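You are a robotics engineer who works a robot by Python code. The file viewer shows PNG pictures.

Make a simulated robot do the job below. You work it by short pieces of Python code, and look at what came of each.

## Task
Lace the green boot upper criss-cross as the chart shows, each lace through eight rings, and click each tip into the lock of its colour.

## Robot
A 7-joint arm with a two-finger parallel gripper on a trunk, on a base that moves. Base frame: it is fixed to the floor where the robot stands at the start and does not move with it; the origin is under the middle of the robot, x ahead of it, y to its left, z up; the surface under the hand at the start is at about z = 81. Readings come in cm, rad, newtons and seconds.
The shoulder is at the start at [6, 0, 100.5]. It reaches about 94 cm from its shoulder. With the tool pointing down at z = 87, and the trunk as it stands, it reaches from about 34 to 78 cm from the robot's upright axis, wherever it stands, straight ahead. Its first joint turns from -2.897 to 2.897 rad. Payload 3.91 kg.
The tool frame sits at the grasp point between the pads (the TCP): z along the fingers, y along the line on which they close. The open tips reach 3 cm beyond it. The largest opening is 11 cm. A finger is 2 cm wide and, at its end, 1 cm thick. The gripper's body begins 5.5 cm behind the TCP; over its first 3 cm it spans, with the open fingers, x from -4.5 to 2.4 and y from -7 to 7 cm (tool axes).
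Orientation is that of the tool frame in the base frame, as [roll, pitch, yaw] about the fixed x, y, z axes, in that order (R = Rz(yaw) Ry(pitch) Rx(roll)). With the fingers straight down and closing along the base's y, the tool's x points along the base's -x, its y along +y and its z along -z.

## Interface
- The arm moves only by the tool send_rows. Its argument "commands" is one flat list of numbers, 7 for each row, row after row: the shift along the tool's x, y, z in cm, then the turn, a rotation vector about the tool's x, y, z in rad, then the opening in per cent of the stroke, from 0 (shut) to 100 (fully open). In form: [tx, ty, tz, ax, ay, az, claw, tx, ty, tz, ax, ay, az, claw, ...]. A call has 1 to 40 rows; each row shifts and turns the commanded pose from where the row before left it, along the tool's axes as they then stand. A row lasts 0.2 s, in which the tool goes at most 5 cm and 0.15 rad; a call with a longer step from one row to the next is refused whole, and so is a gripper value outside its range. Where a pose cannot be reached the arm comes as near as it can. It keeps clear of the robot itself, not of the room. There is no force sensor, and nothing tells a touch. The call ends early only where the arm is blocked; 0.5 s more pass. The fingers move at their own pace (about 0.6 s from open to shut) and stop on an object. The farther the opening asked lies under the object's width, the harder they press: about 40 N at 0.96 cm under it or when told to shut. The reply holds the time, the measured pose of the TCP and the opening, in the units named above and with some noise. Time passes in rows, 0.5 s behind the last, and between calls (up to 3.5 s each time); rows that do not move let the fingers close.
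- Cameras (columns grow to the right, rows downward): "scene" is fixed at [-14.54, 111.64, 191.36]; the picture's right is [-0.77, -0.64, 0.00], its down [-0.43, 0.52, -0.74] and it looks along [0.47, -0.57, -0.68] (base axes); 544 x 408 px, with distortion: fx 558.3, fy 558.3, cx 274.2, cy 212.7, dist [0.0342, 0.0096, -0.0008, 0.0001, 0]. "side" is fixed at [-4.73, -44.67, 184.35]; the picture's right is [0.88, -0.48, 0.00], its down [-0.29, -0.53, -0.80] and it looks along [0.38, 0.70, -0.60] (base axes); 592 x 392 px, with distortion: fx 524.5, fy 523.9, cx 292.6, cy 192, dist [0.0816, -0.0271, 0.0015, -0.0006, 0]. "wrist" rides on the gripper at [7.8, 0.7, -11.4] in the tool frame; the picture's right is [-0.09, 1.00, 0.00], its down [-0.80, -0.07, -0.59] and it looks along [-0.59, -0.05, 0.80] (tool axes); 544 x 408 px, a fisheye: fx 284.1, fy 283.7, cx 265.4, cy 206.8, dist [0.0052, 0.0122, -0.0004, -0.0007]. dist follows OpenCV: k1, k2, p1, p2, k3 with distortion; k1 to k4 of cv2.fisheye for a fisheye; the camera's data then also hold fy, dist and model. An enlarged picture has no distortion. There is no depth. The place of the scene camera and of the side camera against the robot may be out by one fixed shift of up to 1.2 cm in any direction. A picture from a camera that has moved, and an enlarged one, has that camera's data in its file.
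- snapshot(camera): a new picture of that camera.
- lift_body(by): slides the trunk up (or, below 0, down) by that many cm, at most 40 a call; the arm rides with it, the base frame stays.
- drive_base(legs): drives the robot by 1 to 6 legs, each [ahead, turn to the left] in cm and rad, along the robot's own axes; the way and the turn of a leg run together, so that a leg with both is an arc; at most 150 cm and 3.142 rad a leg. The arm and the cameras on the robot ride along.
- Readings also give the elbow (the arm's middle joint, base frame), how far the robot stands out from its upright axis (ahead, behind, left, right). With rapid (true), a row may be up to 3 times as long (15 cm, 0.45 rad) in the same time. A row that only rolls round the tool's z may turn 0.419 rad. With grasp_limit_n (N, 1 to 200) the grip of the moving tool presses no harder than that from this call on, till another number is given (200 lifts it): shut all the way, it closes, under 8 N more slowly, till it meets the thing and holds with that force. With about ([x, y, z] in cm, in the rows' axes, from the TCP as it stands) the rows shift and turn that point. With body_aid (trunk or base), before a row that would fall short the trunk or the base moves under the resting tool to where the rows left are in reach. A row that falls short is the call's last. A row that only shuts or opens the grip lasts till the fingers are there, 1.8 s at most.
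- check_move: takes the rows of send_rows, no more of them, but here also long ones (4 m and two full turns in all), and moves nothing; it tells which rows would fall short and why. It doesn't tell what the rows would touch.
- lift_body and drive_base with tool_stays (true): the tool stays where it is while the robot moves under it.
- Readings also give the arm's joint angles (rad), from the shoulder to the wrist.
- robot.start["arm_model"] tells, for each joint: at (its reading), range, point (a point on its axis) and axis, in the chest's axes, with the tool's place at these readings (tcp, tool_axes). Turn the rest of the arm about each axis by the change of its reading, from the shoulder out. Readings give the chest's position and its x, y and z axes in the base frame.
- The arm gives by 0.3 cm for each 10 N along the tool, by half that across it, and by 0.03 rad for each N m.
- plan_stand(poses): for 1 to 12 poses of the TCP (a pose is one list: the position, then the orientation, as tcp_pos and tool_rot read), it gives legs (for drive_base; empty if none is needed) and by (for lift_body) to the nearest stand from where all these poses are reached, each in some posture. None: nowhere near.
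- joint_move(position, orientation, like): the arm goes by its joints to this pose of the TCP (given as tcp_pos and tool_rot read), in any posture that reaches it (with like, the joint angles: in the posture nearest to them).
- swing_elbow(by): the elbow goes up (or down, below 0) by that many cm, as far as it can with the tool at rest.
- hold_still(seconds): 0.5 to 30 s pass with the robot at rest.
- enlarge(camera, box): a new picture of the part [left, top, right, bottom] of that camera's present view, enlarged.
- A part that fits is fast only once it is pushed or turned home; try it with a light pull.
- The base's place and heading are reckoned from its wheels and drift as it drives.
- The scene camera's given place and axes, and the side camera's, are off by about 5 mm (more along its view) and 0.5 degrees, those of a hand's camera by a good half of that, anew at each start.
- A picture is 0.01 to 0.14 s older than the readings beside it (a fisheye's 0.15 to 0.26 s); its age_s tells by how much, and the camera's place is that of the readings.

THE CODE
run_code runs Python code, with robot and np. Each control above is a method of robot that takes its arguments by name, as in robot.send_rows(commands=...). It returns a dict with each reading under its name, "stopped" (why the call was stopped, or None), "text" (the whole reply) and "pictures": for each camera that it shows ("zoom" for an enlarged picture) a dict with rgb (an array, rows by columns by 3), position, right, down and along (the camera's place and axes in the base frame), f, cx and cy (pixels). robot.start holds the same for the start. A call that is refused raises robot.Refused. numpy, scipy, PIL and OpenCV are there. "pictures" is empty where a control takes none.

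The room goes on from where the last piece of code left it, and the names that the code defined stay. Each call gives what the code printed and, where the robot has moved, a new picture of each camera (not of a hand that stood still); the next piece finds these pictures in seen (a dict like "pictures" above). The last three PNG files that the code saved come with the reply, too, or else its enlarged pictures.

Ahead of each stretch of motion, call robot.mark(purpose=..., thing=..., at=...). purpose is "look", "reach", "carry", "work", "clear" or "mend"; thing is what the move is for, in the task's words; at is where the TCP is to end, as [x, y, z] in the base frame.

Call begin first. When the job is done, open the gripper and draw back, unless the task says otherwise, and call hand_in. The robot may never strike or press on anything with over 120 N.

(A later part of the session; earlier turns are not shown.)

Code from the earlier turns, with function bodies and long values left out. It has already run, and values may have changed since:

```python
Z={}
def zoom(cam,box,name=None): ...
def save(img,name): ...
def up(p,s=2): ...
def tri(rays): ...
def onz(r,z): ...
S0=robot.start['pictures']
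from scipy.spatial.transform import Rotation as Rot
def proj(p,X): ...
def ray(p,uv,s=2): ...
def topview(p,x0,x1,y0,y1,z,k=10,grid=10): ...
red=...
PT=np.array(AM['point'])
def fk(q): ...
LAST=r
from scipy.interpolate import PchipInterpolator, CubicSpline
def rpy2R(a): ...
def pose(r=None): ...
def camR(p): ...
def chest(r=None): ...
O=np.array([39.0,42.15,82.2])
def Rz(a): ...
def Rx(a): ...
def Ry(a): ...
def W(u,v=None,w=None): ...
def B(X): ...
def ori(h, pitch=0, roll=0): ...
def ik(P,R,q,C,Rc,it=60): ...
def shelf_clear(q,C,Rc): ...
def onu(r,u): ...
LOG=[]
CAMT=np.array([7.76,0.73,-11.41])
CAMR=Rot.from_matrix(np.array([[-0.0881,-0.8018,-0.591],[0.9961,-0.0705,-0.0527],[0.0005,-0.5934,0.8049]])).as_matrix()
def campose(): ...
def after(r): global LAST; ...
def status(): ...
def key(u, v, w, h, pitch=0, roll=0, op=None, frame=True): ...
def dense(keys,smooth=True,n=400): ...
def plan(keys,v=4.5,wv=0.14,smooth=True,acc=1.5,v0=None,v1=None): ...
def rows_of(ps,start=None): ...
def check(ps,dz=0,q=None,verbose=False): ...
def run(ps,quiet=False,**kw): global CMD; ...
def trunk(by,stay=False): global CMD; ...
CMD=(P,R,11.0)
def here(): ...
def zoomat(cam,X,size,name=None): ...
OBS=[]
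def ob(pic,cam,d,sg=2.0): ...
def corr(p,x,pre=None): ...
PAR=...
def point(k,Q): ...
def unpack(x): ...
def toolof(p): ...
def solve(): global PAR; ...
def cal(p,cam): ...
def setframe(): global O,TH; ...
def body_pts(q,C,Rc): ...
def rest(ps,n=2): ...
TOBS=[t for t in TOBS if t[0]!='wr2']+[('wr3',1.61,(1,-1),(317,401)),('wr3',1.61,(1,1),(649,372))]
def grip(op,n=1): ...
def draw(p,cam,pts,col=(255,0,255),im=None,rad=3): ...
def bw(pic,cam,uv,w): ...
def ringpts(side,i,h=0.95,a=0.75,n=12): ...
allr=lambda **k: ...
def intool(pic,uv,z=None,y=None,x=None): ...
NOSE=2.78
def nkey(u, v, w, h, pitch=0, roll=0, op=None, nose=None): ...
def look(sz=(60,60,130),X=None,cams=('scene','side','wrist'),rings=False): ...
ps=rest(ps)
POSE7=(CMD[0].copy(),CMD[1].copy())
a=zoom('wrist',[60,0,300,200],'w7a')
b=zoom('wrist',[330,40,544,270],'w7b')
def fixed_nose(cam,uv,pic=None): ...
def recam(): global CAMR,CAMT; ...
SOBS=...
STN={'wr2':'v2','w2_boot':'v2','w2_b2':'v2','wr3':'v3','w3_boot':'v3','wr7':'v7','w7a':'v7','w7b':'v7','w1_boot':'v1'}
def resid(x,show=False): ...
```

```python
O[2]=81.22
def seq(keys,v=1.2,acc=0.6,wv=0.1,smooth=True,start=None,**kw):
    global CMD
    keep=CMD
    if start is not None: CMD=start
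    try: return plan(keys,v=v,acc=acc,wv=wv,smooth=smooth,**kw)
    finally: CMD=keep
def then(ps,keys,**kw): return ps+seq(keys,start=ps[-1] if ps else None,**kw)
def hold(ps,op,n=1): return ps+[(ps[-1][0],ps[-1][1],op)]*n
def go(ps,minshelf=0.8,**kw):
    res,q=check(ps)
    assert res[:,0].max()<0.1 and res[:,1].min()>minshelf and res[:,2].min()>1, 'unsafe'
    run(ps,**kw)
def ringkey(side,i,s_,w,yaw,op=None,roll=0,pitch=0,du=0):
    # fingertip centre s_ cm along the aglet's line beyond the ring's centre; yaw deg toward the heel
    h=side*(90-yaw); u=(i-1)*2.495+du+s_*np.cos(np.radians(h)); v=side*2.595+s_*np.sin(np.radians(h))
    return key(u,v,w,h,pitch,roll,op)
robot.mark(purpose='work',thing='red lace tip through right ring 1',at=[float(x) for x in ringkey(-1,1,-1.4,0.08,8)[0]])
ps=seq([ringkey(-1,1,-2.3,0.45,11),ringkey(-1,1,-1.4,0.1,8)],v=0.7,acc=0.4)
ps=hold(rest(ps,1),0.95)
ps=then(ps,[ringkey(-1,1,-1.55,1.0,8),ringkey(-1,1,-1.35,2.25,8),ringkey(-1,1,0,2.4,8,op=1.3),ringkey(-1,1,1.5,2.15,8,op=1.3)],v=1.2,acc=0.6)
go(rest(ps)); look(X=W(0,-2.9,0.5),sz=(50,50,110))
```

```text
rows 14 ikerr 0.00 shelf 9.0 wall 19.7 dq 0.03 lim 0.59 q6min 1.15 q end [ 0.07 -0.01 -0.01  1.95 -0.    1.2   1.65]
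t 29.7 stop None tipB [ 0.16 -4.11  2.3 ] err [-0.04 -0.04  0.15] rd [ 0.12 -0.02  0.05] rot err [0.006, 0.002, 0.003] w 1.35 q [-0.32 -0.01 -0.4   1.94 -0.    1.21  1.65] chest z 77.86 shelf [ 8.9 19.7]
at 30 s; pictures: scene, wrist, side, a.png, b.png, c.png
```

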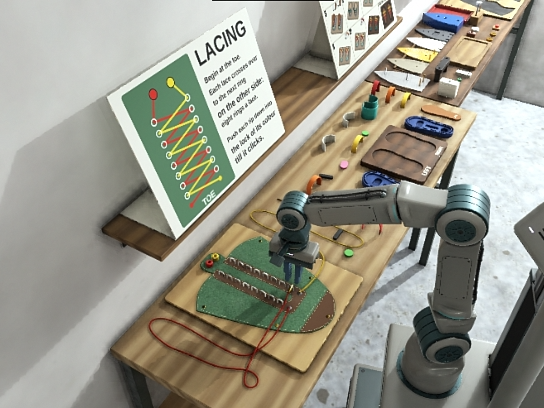

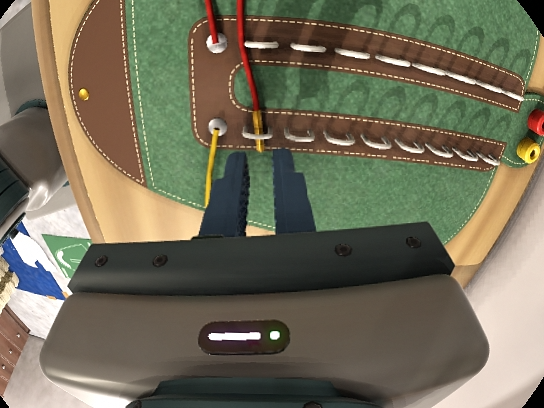

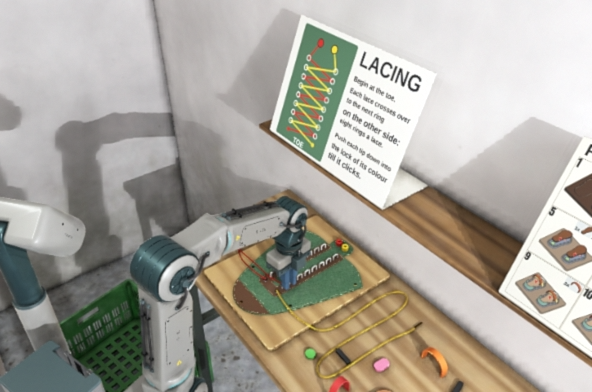

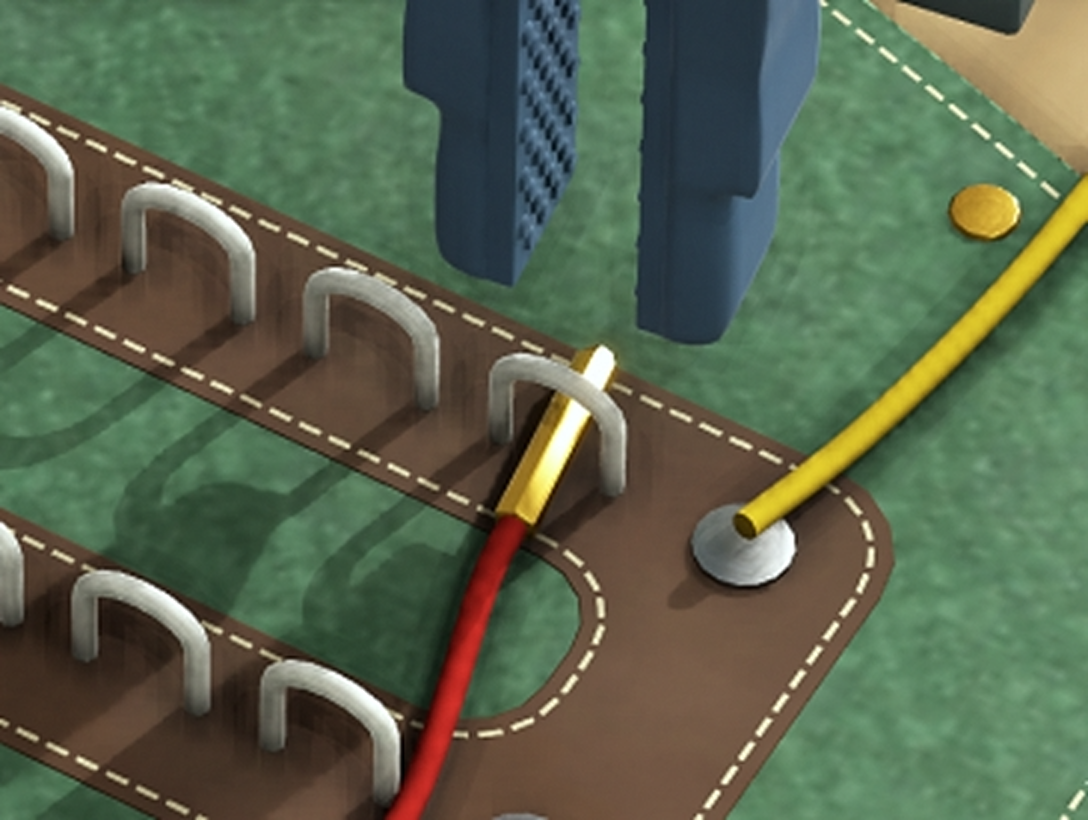

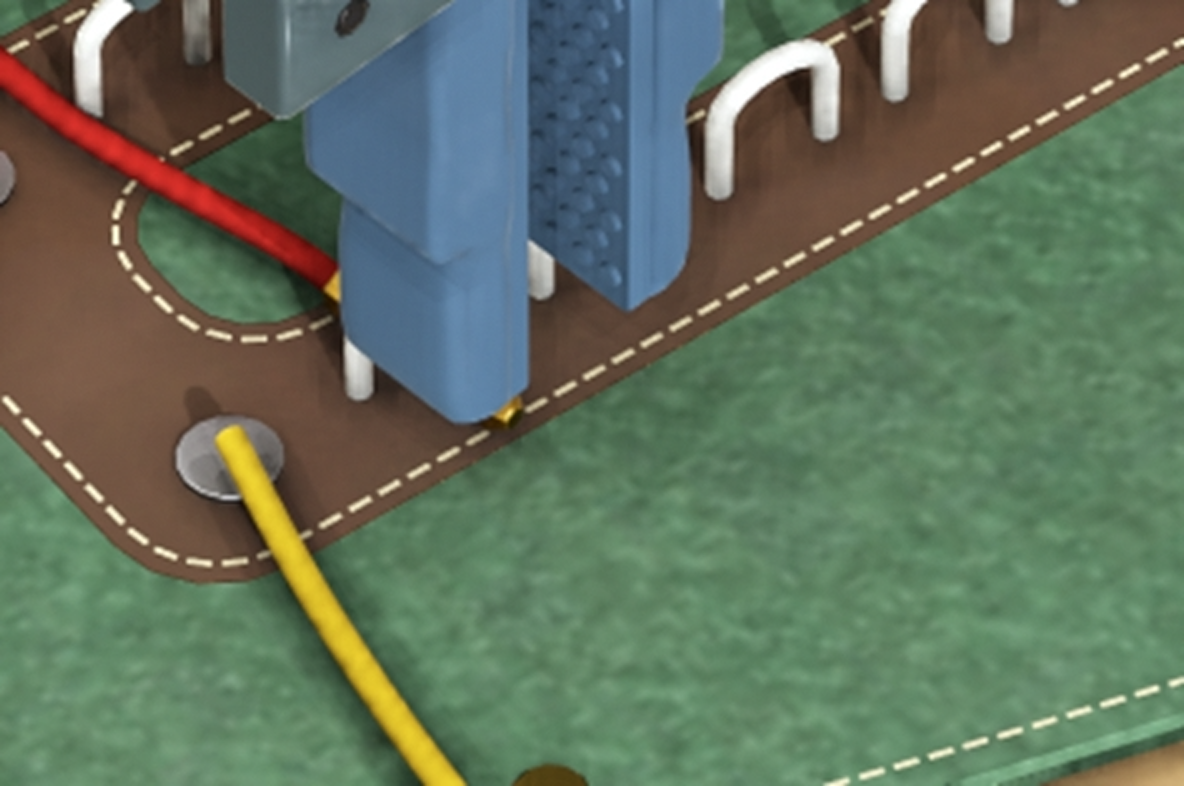

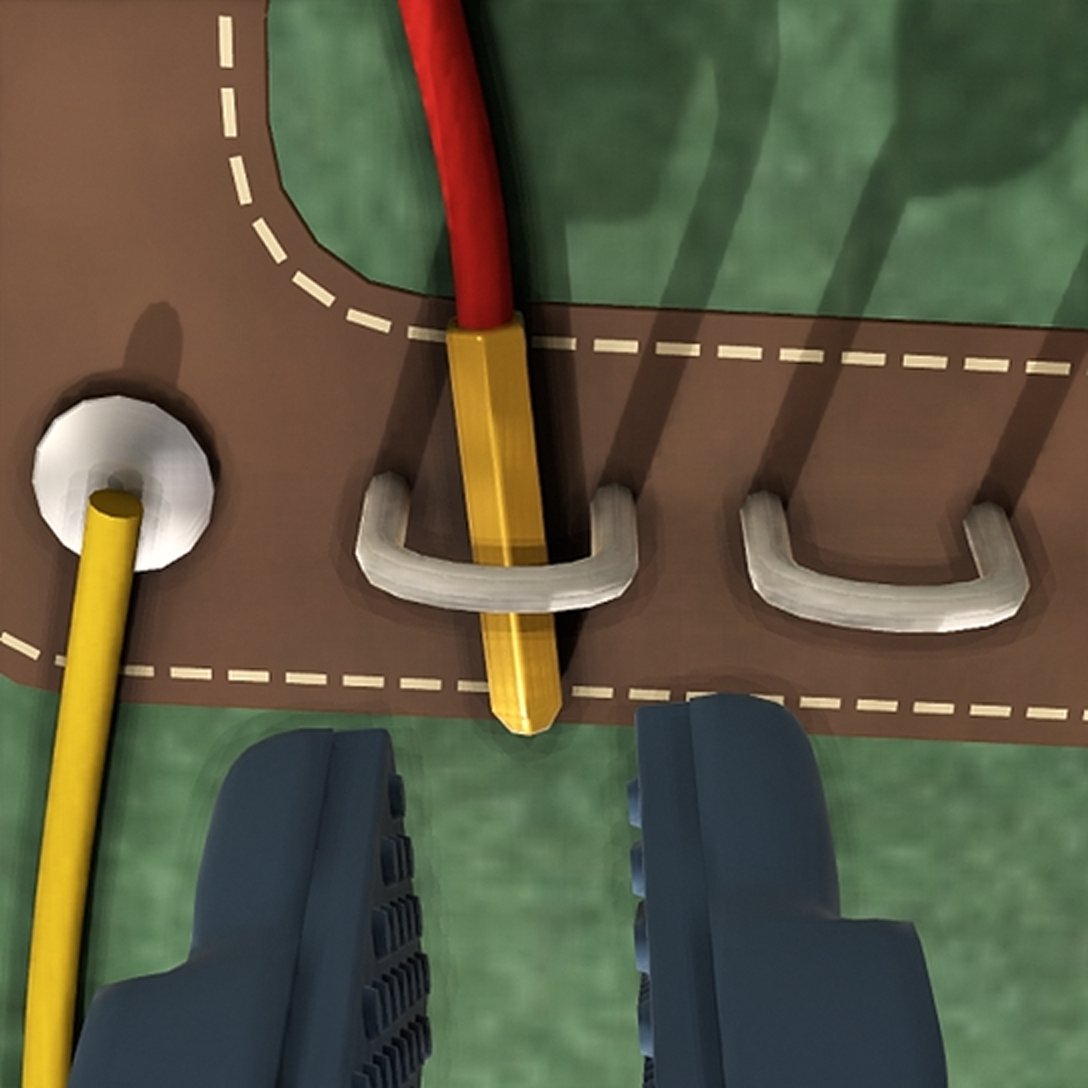

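```python
_dense=dense
def dense(keys,smooth=True,n=400):
    P,R,op=_dense(keys,smooth,n)
    # opening changes in one step, on the way into the key that names it
    ks=[CMD[2]]
    for k in keys: ks.append(ks[-1] if k[2] is None else k[2])
    out=np.array(op); cur=ks[0]; tg=[x for i,x in enumerate(ks) if i and x!=ks[i-1]]
    for i in range(len(op)):
        if tg and abs(op[i]-cur)>1e-9 and (i==0 or abs(op[i-1]-cur)<1e-9 or abs(op[i]-cur)>abs(op[i-1]-cur)): cur=tg.pop(0)
        out[i]=cur
    return P,R,out
_plan=plan
def plan(keys,**kw):
    ps=_plan(keys,**kw); allowed=np.array([CMD[2]]+[k[2] for k in keys if k[2] is not None])
    return [(p,r,float(allowed[np.argmin(np.abs(allowed-o))])) for p,r,o in ps]
def cmdcam(p):
    # wrist picture placed by the mean of commanded and reported pose
    q=dict(p); P,R=CMD[:2]; Rc=R@CAMR; Rm=Rot.from_matrix(np.array([Rc,Rc,Rot.from_matrix(camR(p)).as_matrix()])).mean().as_matrix()
    q.update(position=(2*(P+R@CAMT)+p['position'])/3,right=Rm[:,0],down=Rm[:,1],along=Rm[:,2]); return q
def aglet(rear,nose,w=0.25,w2=None,pic='wrist',cam='wrist'):
    p=cmdcam(Z[pic]) if cam=='wrist' else Z[pic]
    a=bw(p,cam,rear,w); b=bw(p,cam,nose,w if w2 is None else w2); d=b-a
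    print('rear',a,'nose',b,'len %.2f heading %.1f'%(np.linalg.norm(d),np.degrees(np.arctan2(d[1],d[0])))); return a,b
aglet((485,322),(526,716)); aglet((516,520),(601,357),pic='scene',cam='scene')
print([bw(cmdcam(Z['wrist']),'wrist',q,0) for q in [(389,492),(615,503),(765,510),(987,520)]])
def regrip(side,i,yaw=5,du=0.05,s0=1.42,d=3.2,back=2.7,w=0.04,op=1.2,roll=0):
    k=lambda s_,w_,o=None: ringkey(side,i,s_,w_,yaw,op=o,du=du,roll=roll)
    ps=seq([k(s0+0.05,1.0),k(s0,w)],v=0.9,acc=0.4); ps=hold(rest(ps,1),0)
    ps=then(ps,[k(s0+d/2,w+0.12),k(s0+d,w+0.03)],v=1.2,acc=0.5); ps=hold(rest(ps,1),1.0)
    ps=then(ps,[k(s0+d-back,w)],v=1.2,acc=0.5); ps=hold(rest(ps,1),0,2)
    return ps
robot.mark(purpose='work',thing='red lace tip out of right ring 1',at=[float(x) for x in ringkey(-1,1,1.9,0.04,5)[0]])
go(regrip(-1,1)); look(sz=(50,50,110))
```

```text
rear [-0.2  -1.37  0.25] nose [ 0.17 -4.06  0.25] len 2.71 heading -82.1
rear [-0.1  -1.48  0.25] nose [ 0.25 -4.09  0.25] len 2.64 heading -82.3
[array([-0.81, -2.6 ,  0.  ]), array([ 0.7, -2.6,  0. ]), array([ 1.71, -2.59,  0.  ]), array([ 3.21, -2.59,  0.  ])]
rows 18 ikerr 0.00 shelf 9.4 wall 19.7 dq 0.03 lim 0.57 q6min 1.14 q end [ 0.1   0.01  0.01  1.99 -0.    1.14  1.69]
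t 34.9 stop None tipB [ 0.06 -4.38  0.16] err [-0.16  0.14  0.12] rd [-0.03  0.01  0.07] rot err [-0.002, -0.002, 0.003] w 0.42 q [-0.3   0.   -0.39  1.99 -0.    1.15  1.69] chest z 77.86 shelf [10. 20.]
at 35 s; pictures: scene, wrist, side, a.png, b.png, c.png
```

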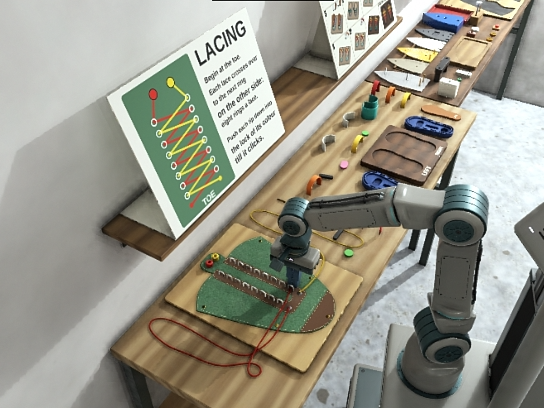

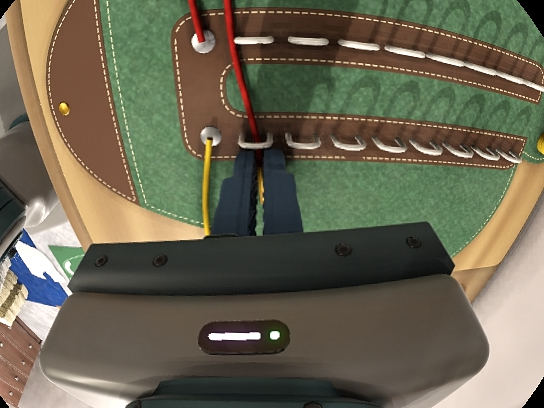

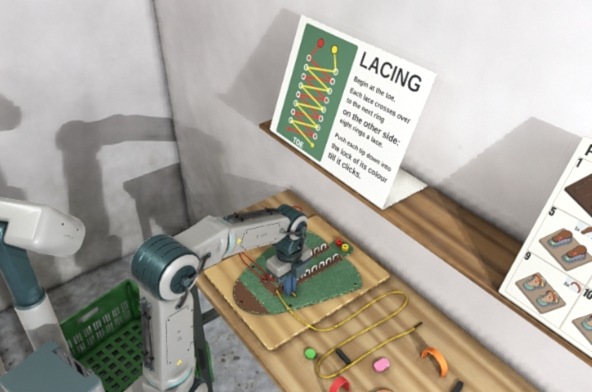

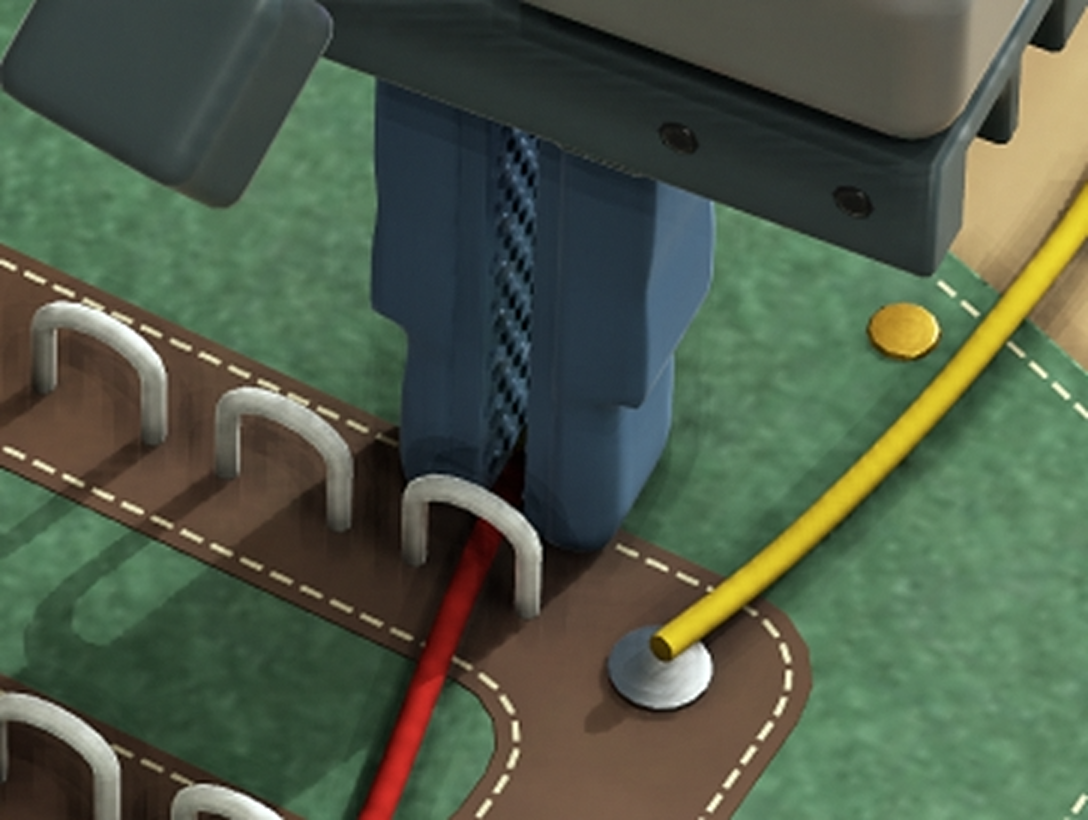

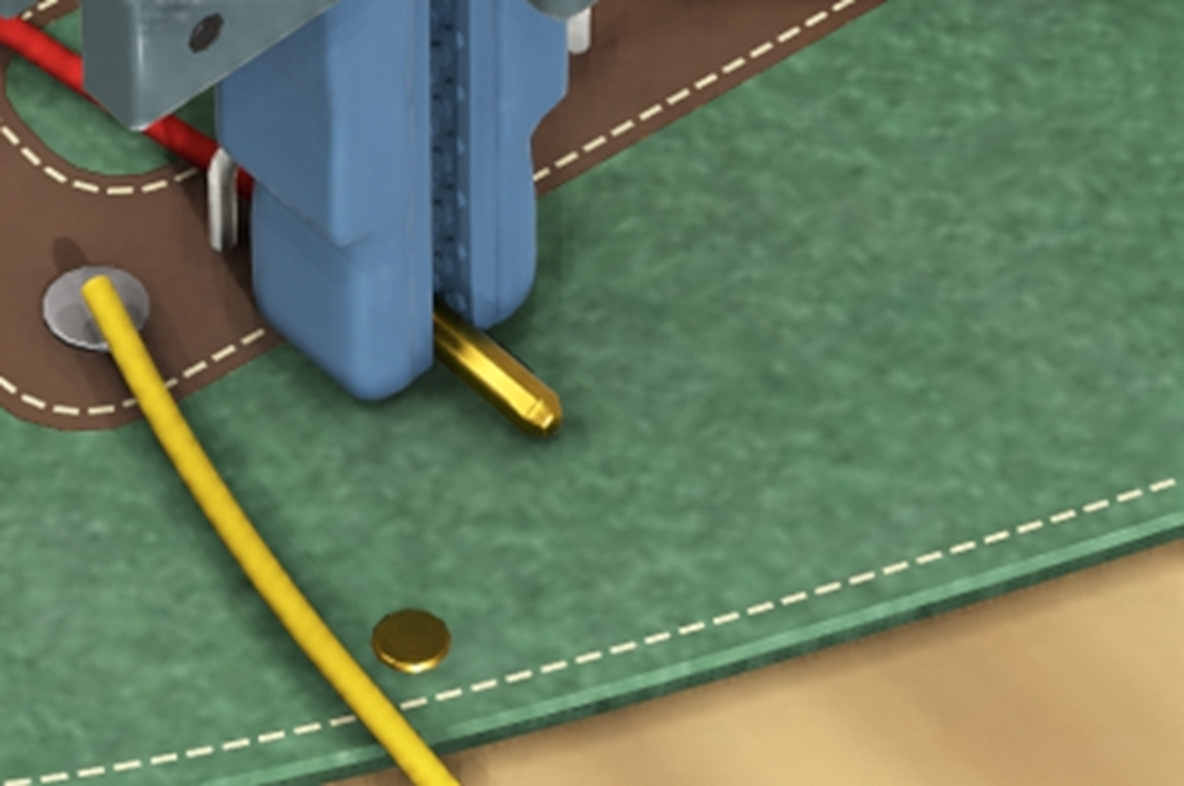

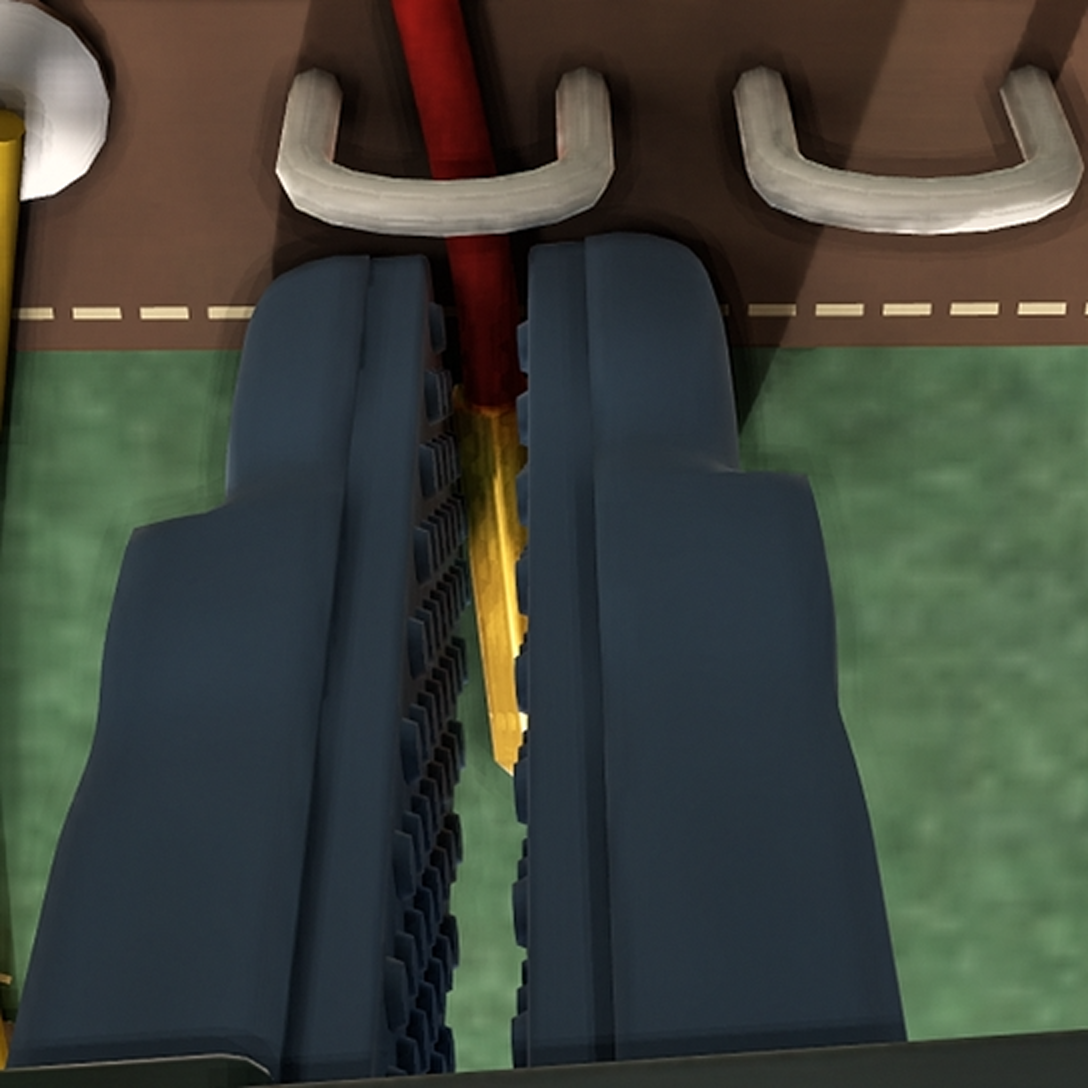

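```python
print(intool('wrist',(490,410),z=2.52)); fixed_nose('side',(545,418))
c0=cal(S0['scene'],'scene')
Pp=np.array([onz(ray(c0,q),z) for q,z in zip(red,[81.7,81.4,81.2,80.9]+[80.2]*30)]); t=np.r_[0,np.cumsum(np.linalg.norm(np.diff(Pp,axis=0),axis=1))]
Ps=CubicSpline(t,Pp)(np.linspace(0,t[-1],500)); print('len',np.linalg.norm(np.diff(Ps,axis=0),axis=1).sum())
save(up(zoom('scene',[140,280,320,408])),'a.png')
for n,q in [('green',(697,506)),('redarch',(728,449)),('redarch2',(762,466))]: print(n,B(onz(ray(c0,q),80.5)))
c1=cal(S0['side'],'side')
for n,q in [('green',(621,707)),('bar',(676,701)),('bar2',(696,724)),('pink',(763,728)),('orange',(846,712))]: print(n,B(onz(ray(c1,q),80.6)))
C,Rc=chest(); print('shoulder',B(C+Rc@PT[1]))
for dz in (20,28,35,38):
    for (u,v,w,hh,pt) in [(-5,-18,98,0,90),(-5,-18,98,-20,110),(-5,-12,99,0,110)]:
        k=key(u,v,w,hh,pt); q,e=ik(k[0],k[1],np.array([0,0.2,0,0.8,0,0.6,0.]),C+[0,0,dz],Rc); print(dz,(u,v,w,hh,pt),q,round(e,2))
```

```text
[0.16 0.   2.52]
tool [-2.51  0.    2.72] boot [ 0.44 -7.01  0.32]
len 108.19004803881413
green [ -6.74 -22.1   -0.72]
redarch [ -5.78 -34.33  -0.72]
redarch2 [-11.22 -33.65  -0.72]
green [ -6.79 -22.05  -0.62]
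bar [ -1.18 -25.23  -0.62]
bar2 [ -1.36 -28.9   -0.62]
pink [  4.37 -33.78  -0.62]
orange [ 13.48 -37.88  -0.62]
shoulder [-36.42 -12.12  -3.35]
20 (-5, -18, 98, 0, 90) [ 0.46  0.08 -1.22  0.23  1.42  1.37 -0.22] 9.53
20 (-5, -18, 98, -20, 110) [-0.53  0.02 -0.73  0.29 -0.5   0.93  0.13] 2.0
20 (-5, -12, 99, 0, 110) [-0.58  0.02 -0.91  0.27  0.06  0.91 -0.05] 2.51
28 (-5, -18, 98, 0, 90) [ 0.17 -0.   -0.68  0.29  0.58  1.33 -0.19] 1.74
28 (-5, -18, 98, -20, 110) [ 0.16 -0.36  0.01  1.1  -0.86  0.63  0.57] 0.0
28 (-5, -12, 99, 0, 110) [ 0.08 -0.37 -0.06  1.05 -0.28  0.55  0.17] 0.0
35 (-5, -18, 98, 0, 90) [ 0.42 -0.37 -0.15  1.04  0.33  0.93 -0.26] 0.0
35 (-5, -18, 98, -20, 110) [ 0.32 -0.52  0.05  1.47 -0.97  0.44  0.81] 0.0
35 (-5, -12, 99, 0, 110) [ 0.12 -0.53 -0.04  1.43 -0.39  0.34  0.3 ] 0.0
38 (-5, -18, 98, 0, 90) [ 0.32 -0.45 -0.16  1.22  0.23  0.82 -0.23] 0.0
38 (-5, -18, 98, -20, 110) [ 0.43 -0.57  0.08  1.6  -0.99  0.34  0.9 ] 0.0
38 (-5, -12, 99, 0, 110) [ 0.16 -0.58 -0.03  1.57 -0.4   0.25  0.34] 0.0
at 35 s; pictures: a.png
```

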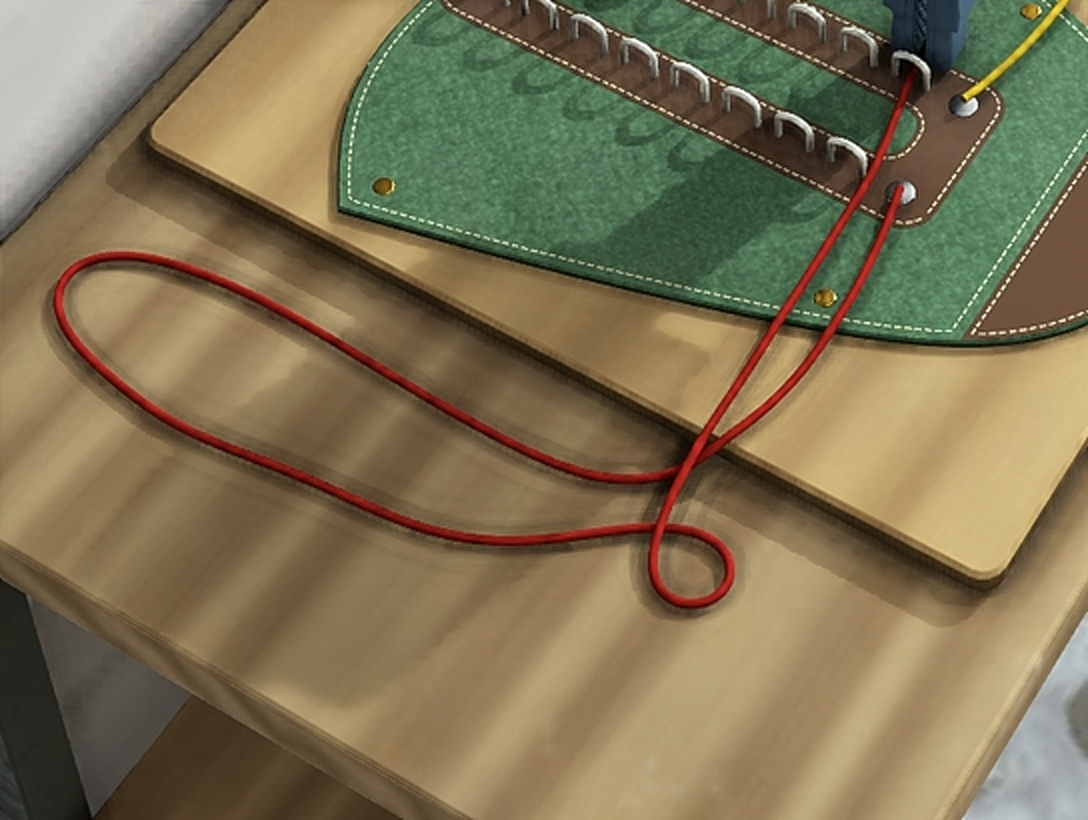

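```python
def overview(cams=('scene','side')):
    if 'scene' in cams: save(up(zoom('scene',[140,205,380,385],'ov_sc')),'a.png')
    if 'side' in cams: save(up(zoom('side',[190,190,410,336],'ov_sd')),'b.png')
robot.mark(purpose='work',thing='pull red lace through right ring 1',at=[float(x) for x in key(-2,-24,20,-75,30)[0]])
ps=seq([key(0.2,-8,1.2,-85,5),key(-0.5,-15,7,-82,18),key(-2,-24,20,-75,30)],v=3.5,acc=0.8,wv=0.12,v1=1.0)
go(ps); overview()
```

```text
rows 11 ikerr 0.00 shelf 7.7 wall 19.9 dq 0.09 lim 0.53 q6min 1.15 q end [ 0.3  -0.19 -0.01  1.7  -0.51  1.48  1.3 ]
t 37.5 stop None tipB [ -2.19 -23.99  19.98] err [-0.18  0.02 -0.02] rd [-0.08 -0.07  0.  ] rot err [0.004, -0.003, 0.003] w 0.42 q [-0.27 -0.22 -0.46  1.7  -0.61  1.56  1.41] chest z 77.47 shelf [ 8.1 22.9]
at 38 s; pictures: scene, wrist, side, a.png, b.png
```

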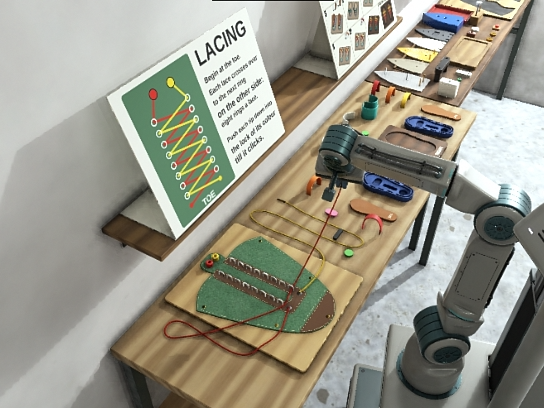

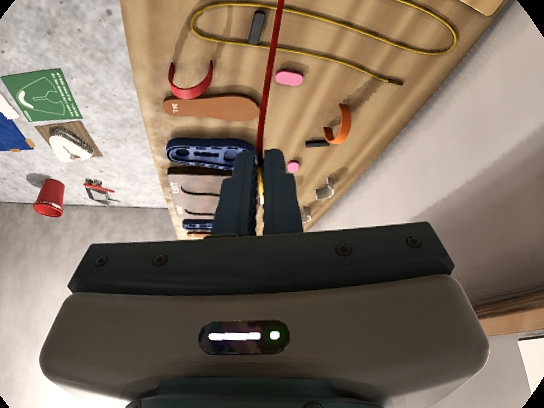

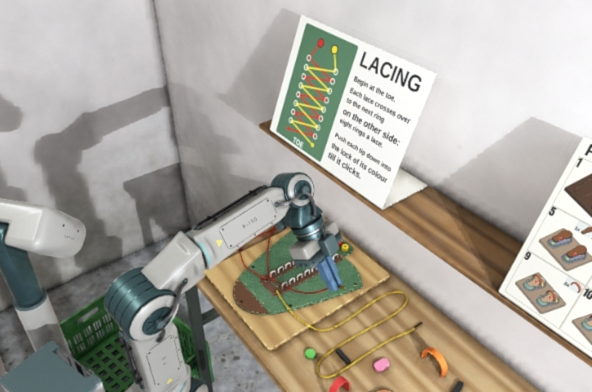

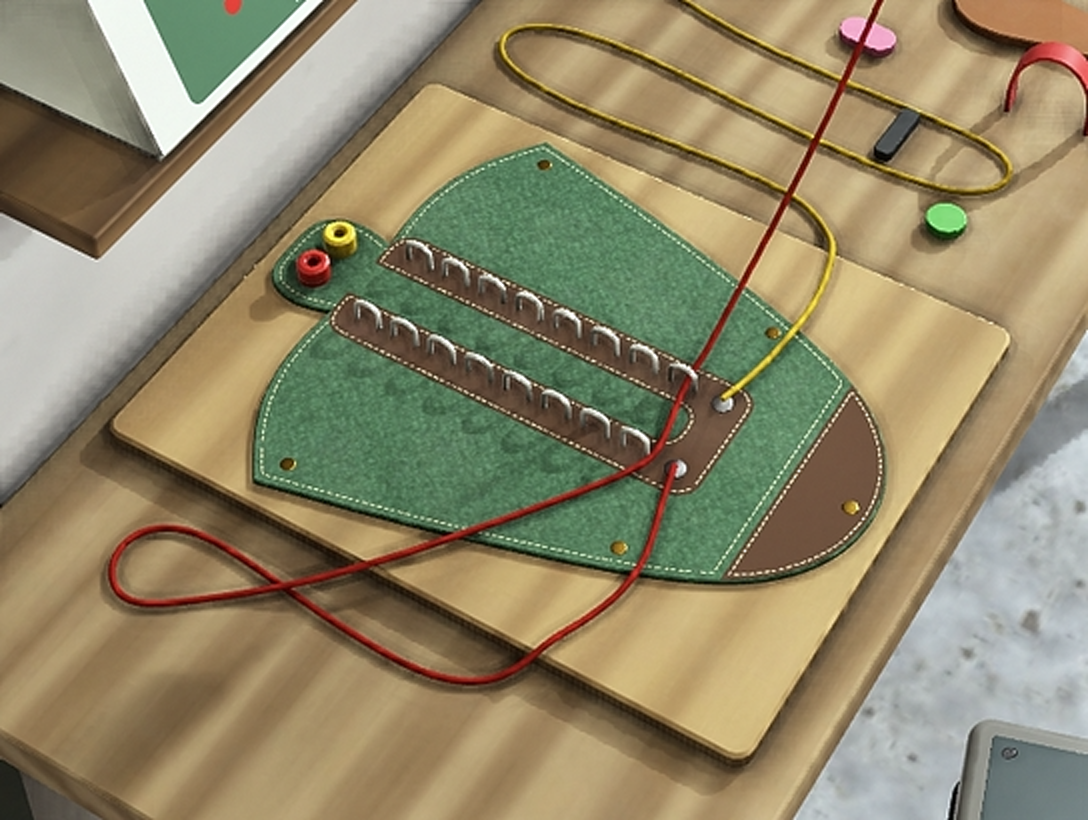

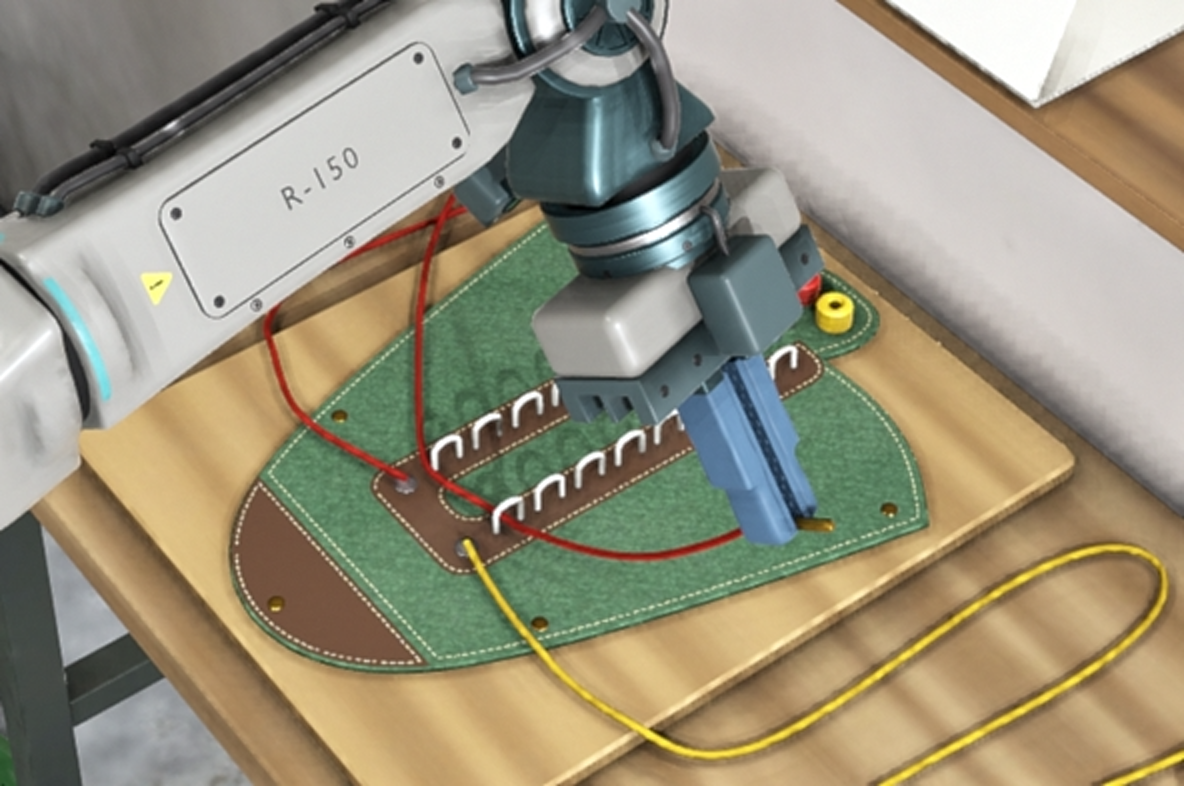

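```python
def trunk(by,stay=False):
    global CMD
    z0=LAST['chest position'][2]
    r=robot.lift_body(by=by,tool_stays=True) if stay else robot.lift_body(by=by)
    P,R=after(r); Pm=(P+np.array(r['tcp_pos']))/2
    if stay: CMD=(CMD[0],CMD[1],CMD[2])
    else: CMD=(CMD[0]+[0,0,r['chest position'][2]-z0],CMD[1],CMD[2])
    status()
robot.mark(purpose='work',thing='pull red lace through right ring 1',at=[float(x) for x in key(-4,-17,92,-20,90)[0]])
trunk(36)
ps=seq([key(-3,-22,74,-50,60),key(-4,-17,91,-20,90)],v=4,acc=0.8,wv=0.13,v1=0.6)
check(ps,verbose=True); print(robot.check_move(commands=rows_of(ps))['text']); overview()
```

```text
t 42.4 stop None tipB [ -2.07 -24.01  55.75] err [-0.06 -0.   -0.37] rd [ 0.07  0.22 -0.29] rot err [0.002, -0.002, 0.003] w 0.42 q [-0.29 -0.22 -0.48  1.7  -0.62  1.56  1.42] chest z 113.58 shelf [18.  22.8]
[ -2.05 -23.97  56.95] [ 0.29 -0.2  -0.01  1.68 -0.53  1.49  1.29] [ 0.   18.54 23.03  0.58  0.51  1.49]
[ -2.13 -23.9   58.45] [ 0.28 -0.21  0.    1.67 -0.56  1.49  1.27] [ 0.   19.36 23.4   0.03  0.52  1.49]
[ -2.25 -23.75  60.6 ] [ 0.26 -0.24  0.01  1.65 -0.61  1.49  1.24] [ 0.   20.57 23.97  0.05  0.52  1.49]
[ -2.4  -23.49  63.37] [ 0.22 -0.27  0.01  1.63 -0.67  1.48  1.2 ] [ 0.   22.17 24.77  0.07  0.52  1.48]
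[ -2.58 -23.1   66.64] [ 0.17 -0.3   0.01  1.61 -0.75  1.47  1.15] [ 0.   24.1  25.8   0.08  0.53  1.47]
[ -2.77 -22.65  69.91] [ 0.12 -0.33  0.02  1.58 -0.82  1.45  1.09] [ 0.   26.08 26.92  0.07  0.55  1.45]
[ -2.95 -22.14  73.14] [ 0.07 -0.36  0.02  1.56 -0.89  1.42  1.03] [ 0.   28.06 28.1   0.07  0.58  1.42]
[ -3.13 -21.6   76.19] [ 0.04 -0.39  0.02  1.54 -0.93  1.36  0.98] [ 0.   30.29 29.53  0.06  0.65  1.36]
[ -3.3  -20.92  79.15] [ 0.01 -0.43  0.01  1.53 -0.96  1.29  0.94] [ 0.   32.41 31.06  0.08  0.72  1.29]
[ -3.47 -20.12  82.08] [-0.02 -0.45  0.01  1.51 -0.98  1.21  0.89] [ 0.   34.24 32.59  0.08  0.8   1.21]
[ -3.64 -19.23  84.92] [-0.05 -0.48 -0.    1.5  -1.    1.12  0.85] [ 0.   35.93 34.07  0.08  0.89  1.12]
[ -3.78 -18.41  87.28] [-0.08 -0.49 -0.01  1.48 -1.01  1.05  0.81] [ 0.   37.26 35.27  0.07  0.96  1.05]
[ -3.88 -17.75  89.08] [-0.1  -0.5  -0.02  1.47 -1.01  0.99  0.78] [ 0.   38.22 36.16  0.06  0.96  0.99]
[ -3.96 -17.27  90.31] [-0.12 -0.51 -0.03  1.46 -1.01  0.95  0.76] [ 0.   38.86 36.76  0.04  0.96  0.95]
[ -4. -17.  91.] [-0.13 -0.51 -0.04  1.45 -1.01  0.92  0.74] [ 0.   39.2  37.09  0.02  0.95  0.92]
rows 15 ikerr 0.00 shelf 18.5 wall 23.0 dq 0.08 lim 0.51 q6min 0.92 q end [-0.13 -0.51 -0.04  1.45 -1.01  0.92  0.74]
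every row is in reach
at 44 s; pictures: scene, wrist, side, a.png, b.png
```

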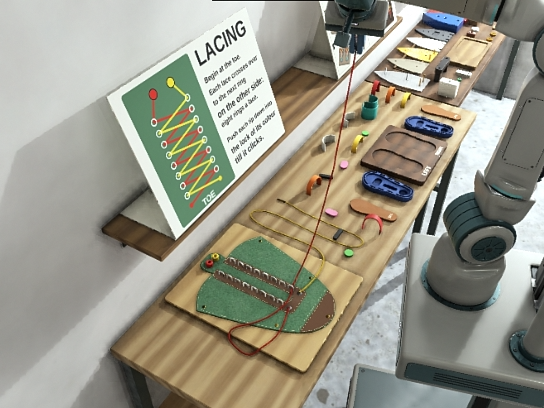

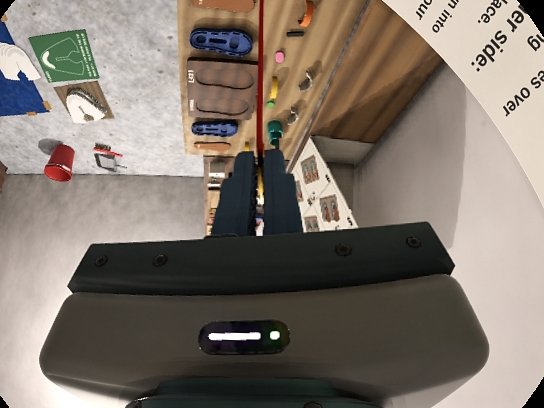

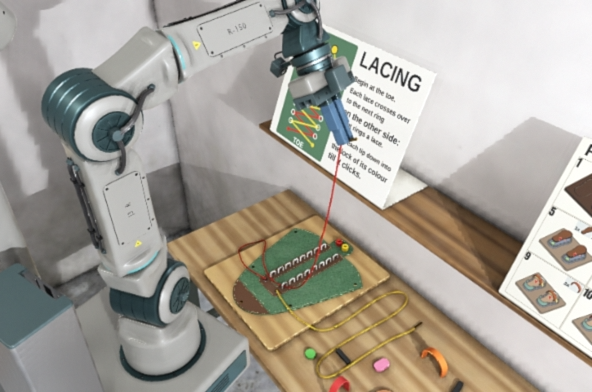

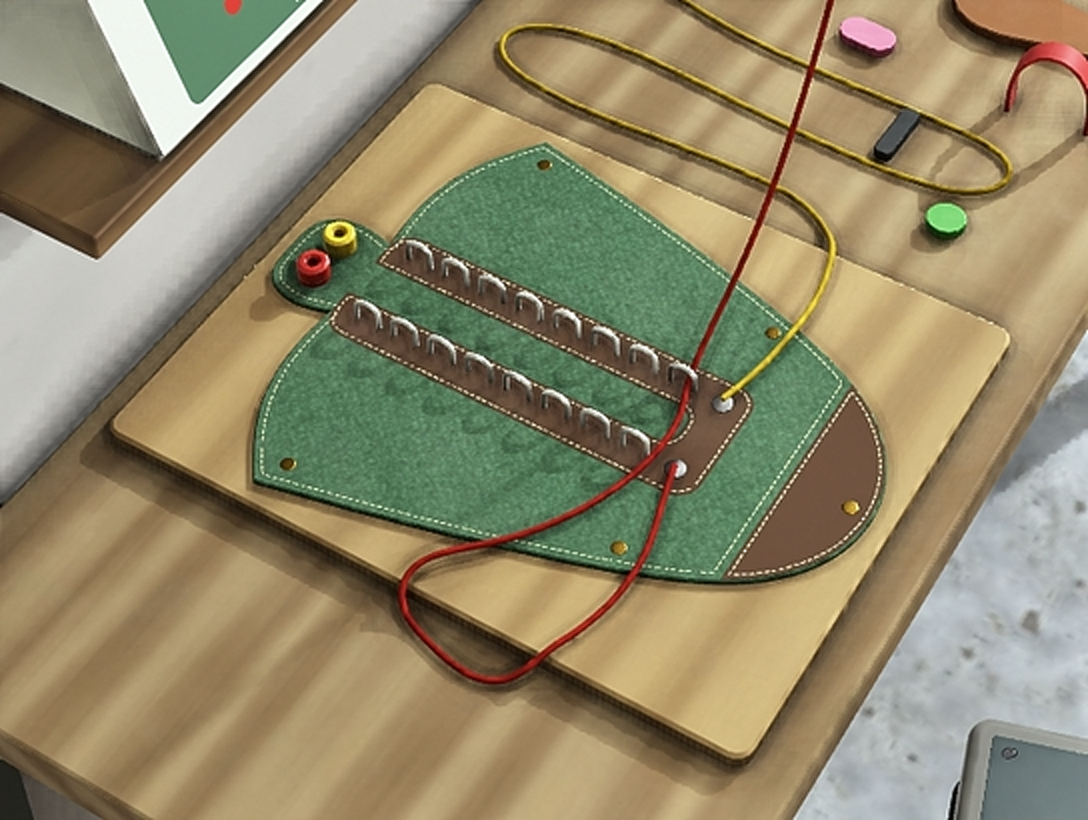

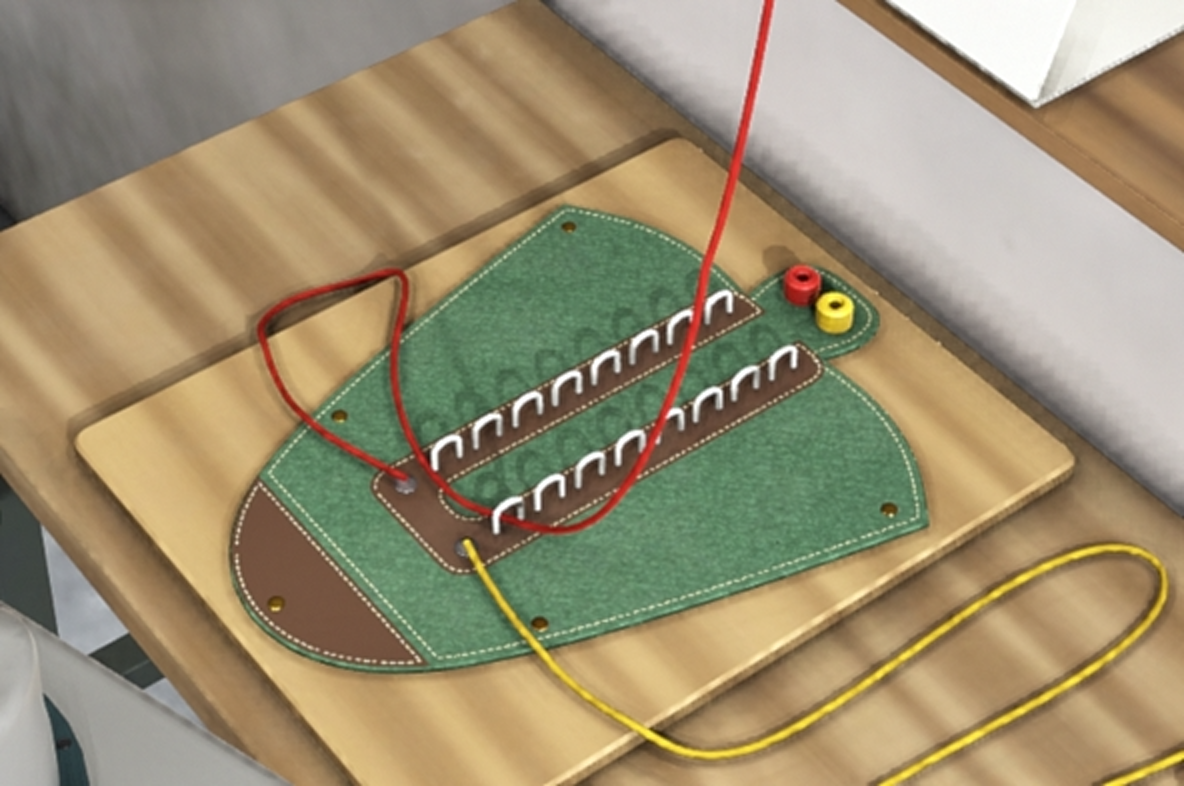

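```python
def sync(g=1.0,axes=(1,1,1)):
    global CMD
    P,R=here(); Pm=(P+np.array(LAST['tcp_pos']))/2; CMD=(CMD[0]+g*np.array(axes)*(Pm-CMD[0]),CMD[1],CMD[2])
sync(1,(0,0,1))
ps=seq([key(-3,-22,74,-50,60),key(-4,-17,91,-20,90)],v=4,acc=0.8,wv=0.13,v1=0.6)
go(ps); overview(); save(up(zoomat('scene',W(-1,2,0),60)),'c.png')
```

```text
rows 15 ikerr 0.00 shelf 18.5 wall 23.0 dq 0.08 lim 0.52 q6min 0.92 q end [-0.13 -0.51 -0.04  1.45 -1.01  0.92  0.74]
t 47.0 stop None tipB [ -4.08 -17.13  91.11] err [-0.08 -0.13  0.11] rd [-0.08  0.03  0.05] rot err [0.001, -0.002, 0.0] w 0.42 q [-0.53 -0.53 -0.14  1.44 -1.29  1.12  0.84] chest z 113.43 shelf [39.3 37.1]
at 48 s; pictures: scene, wrist, side, a.png, b.png, c.png
```

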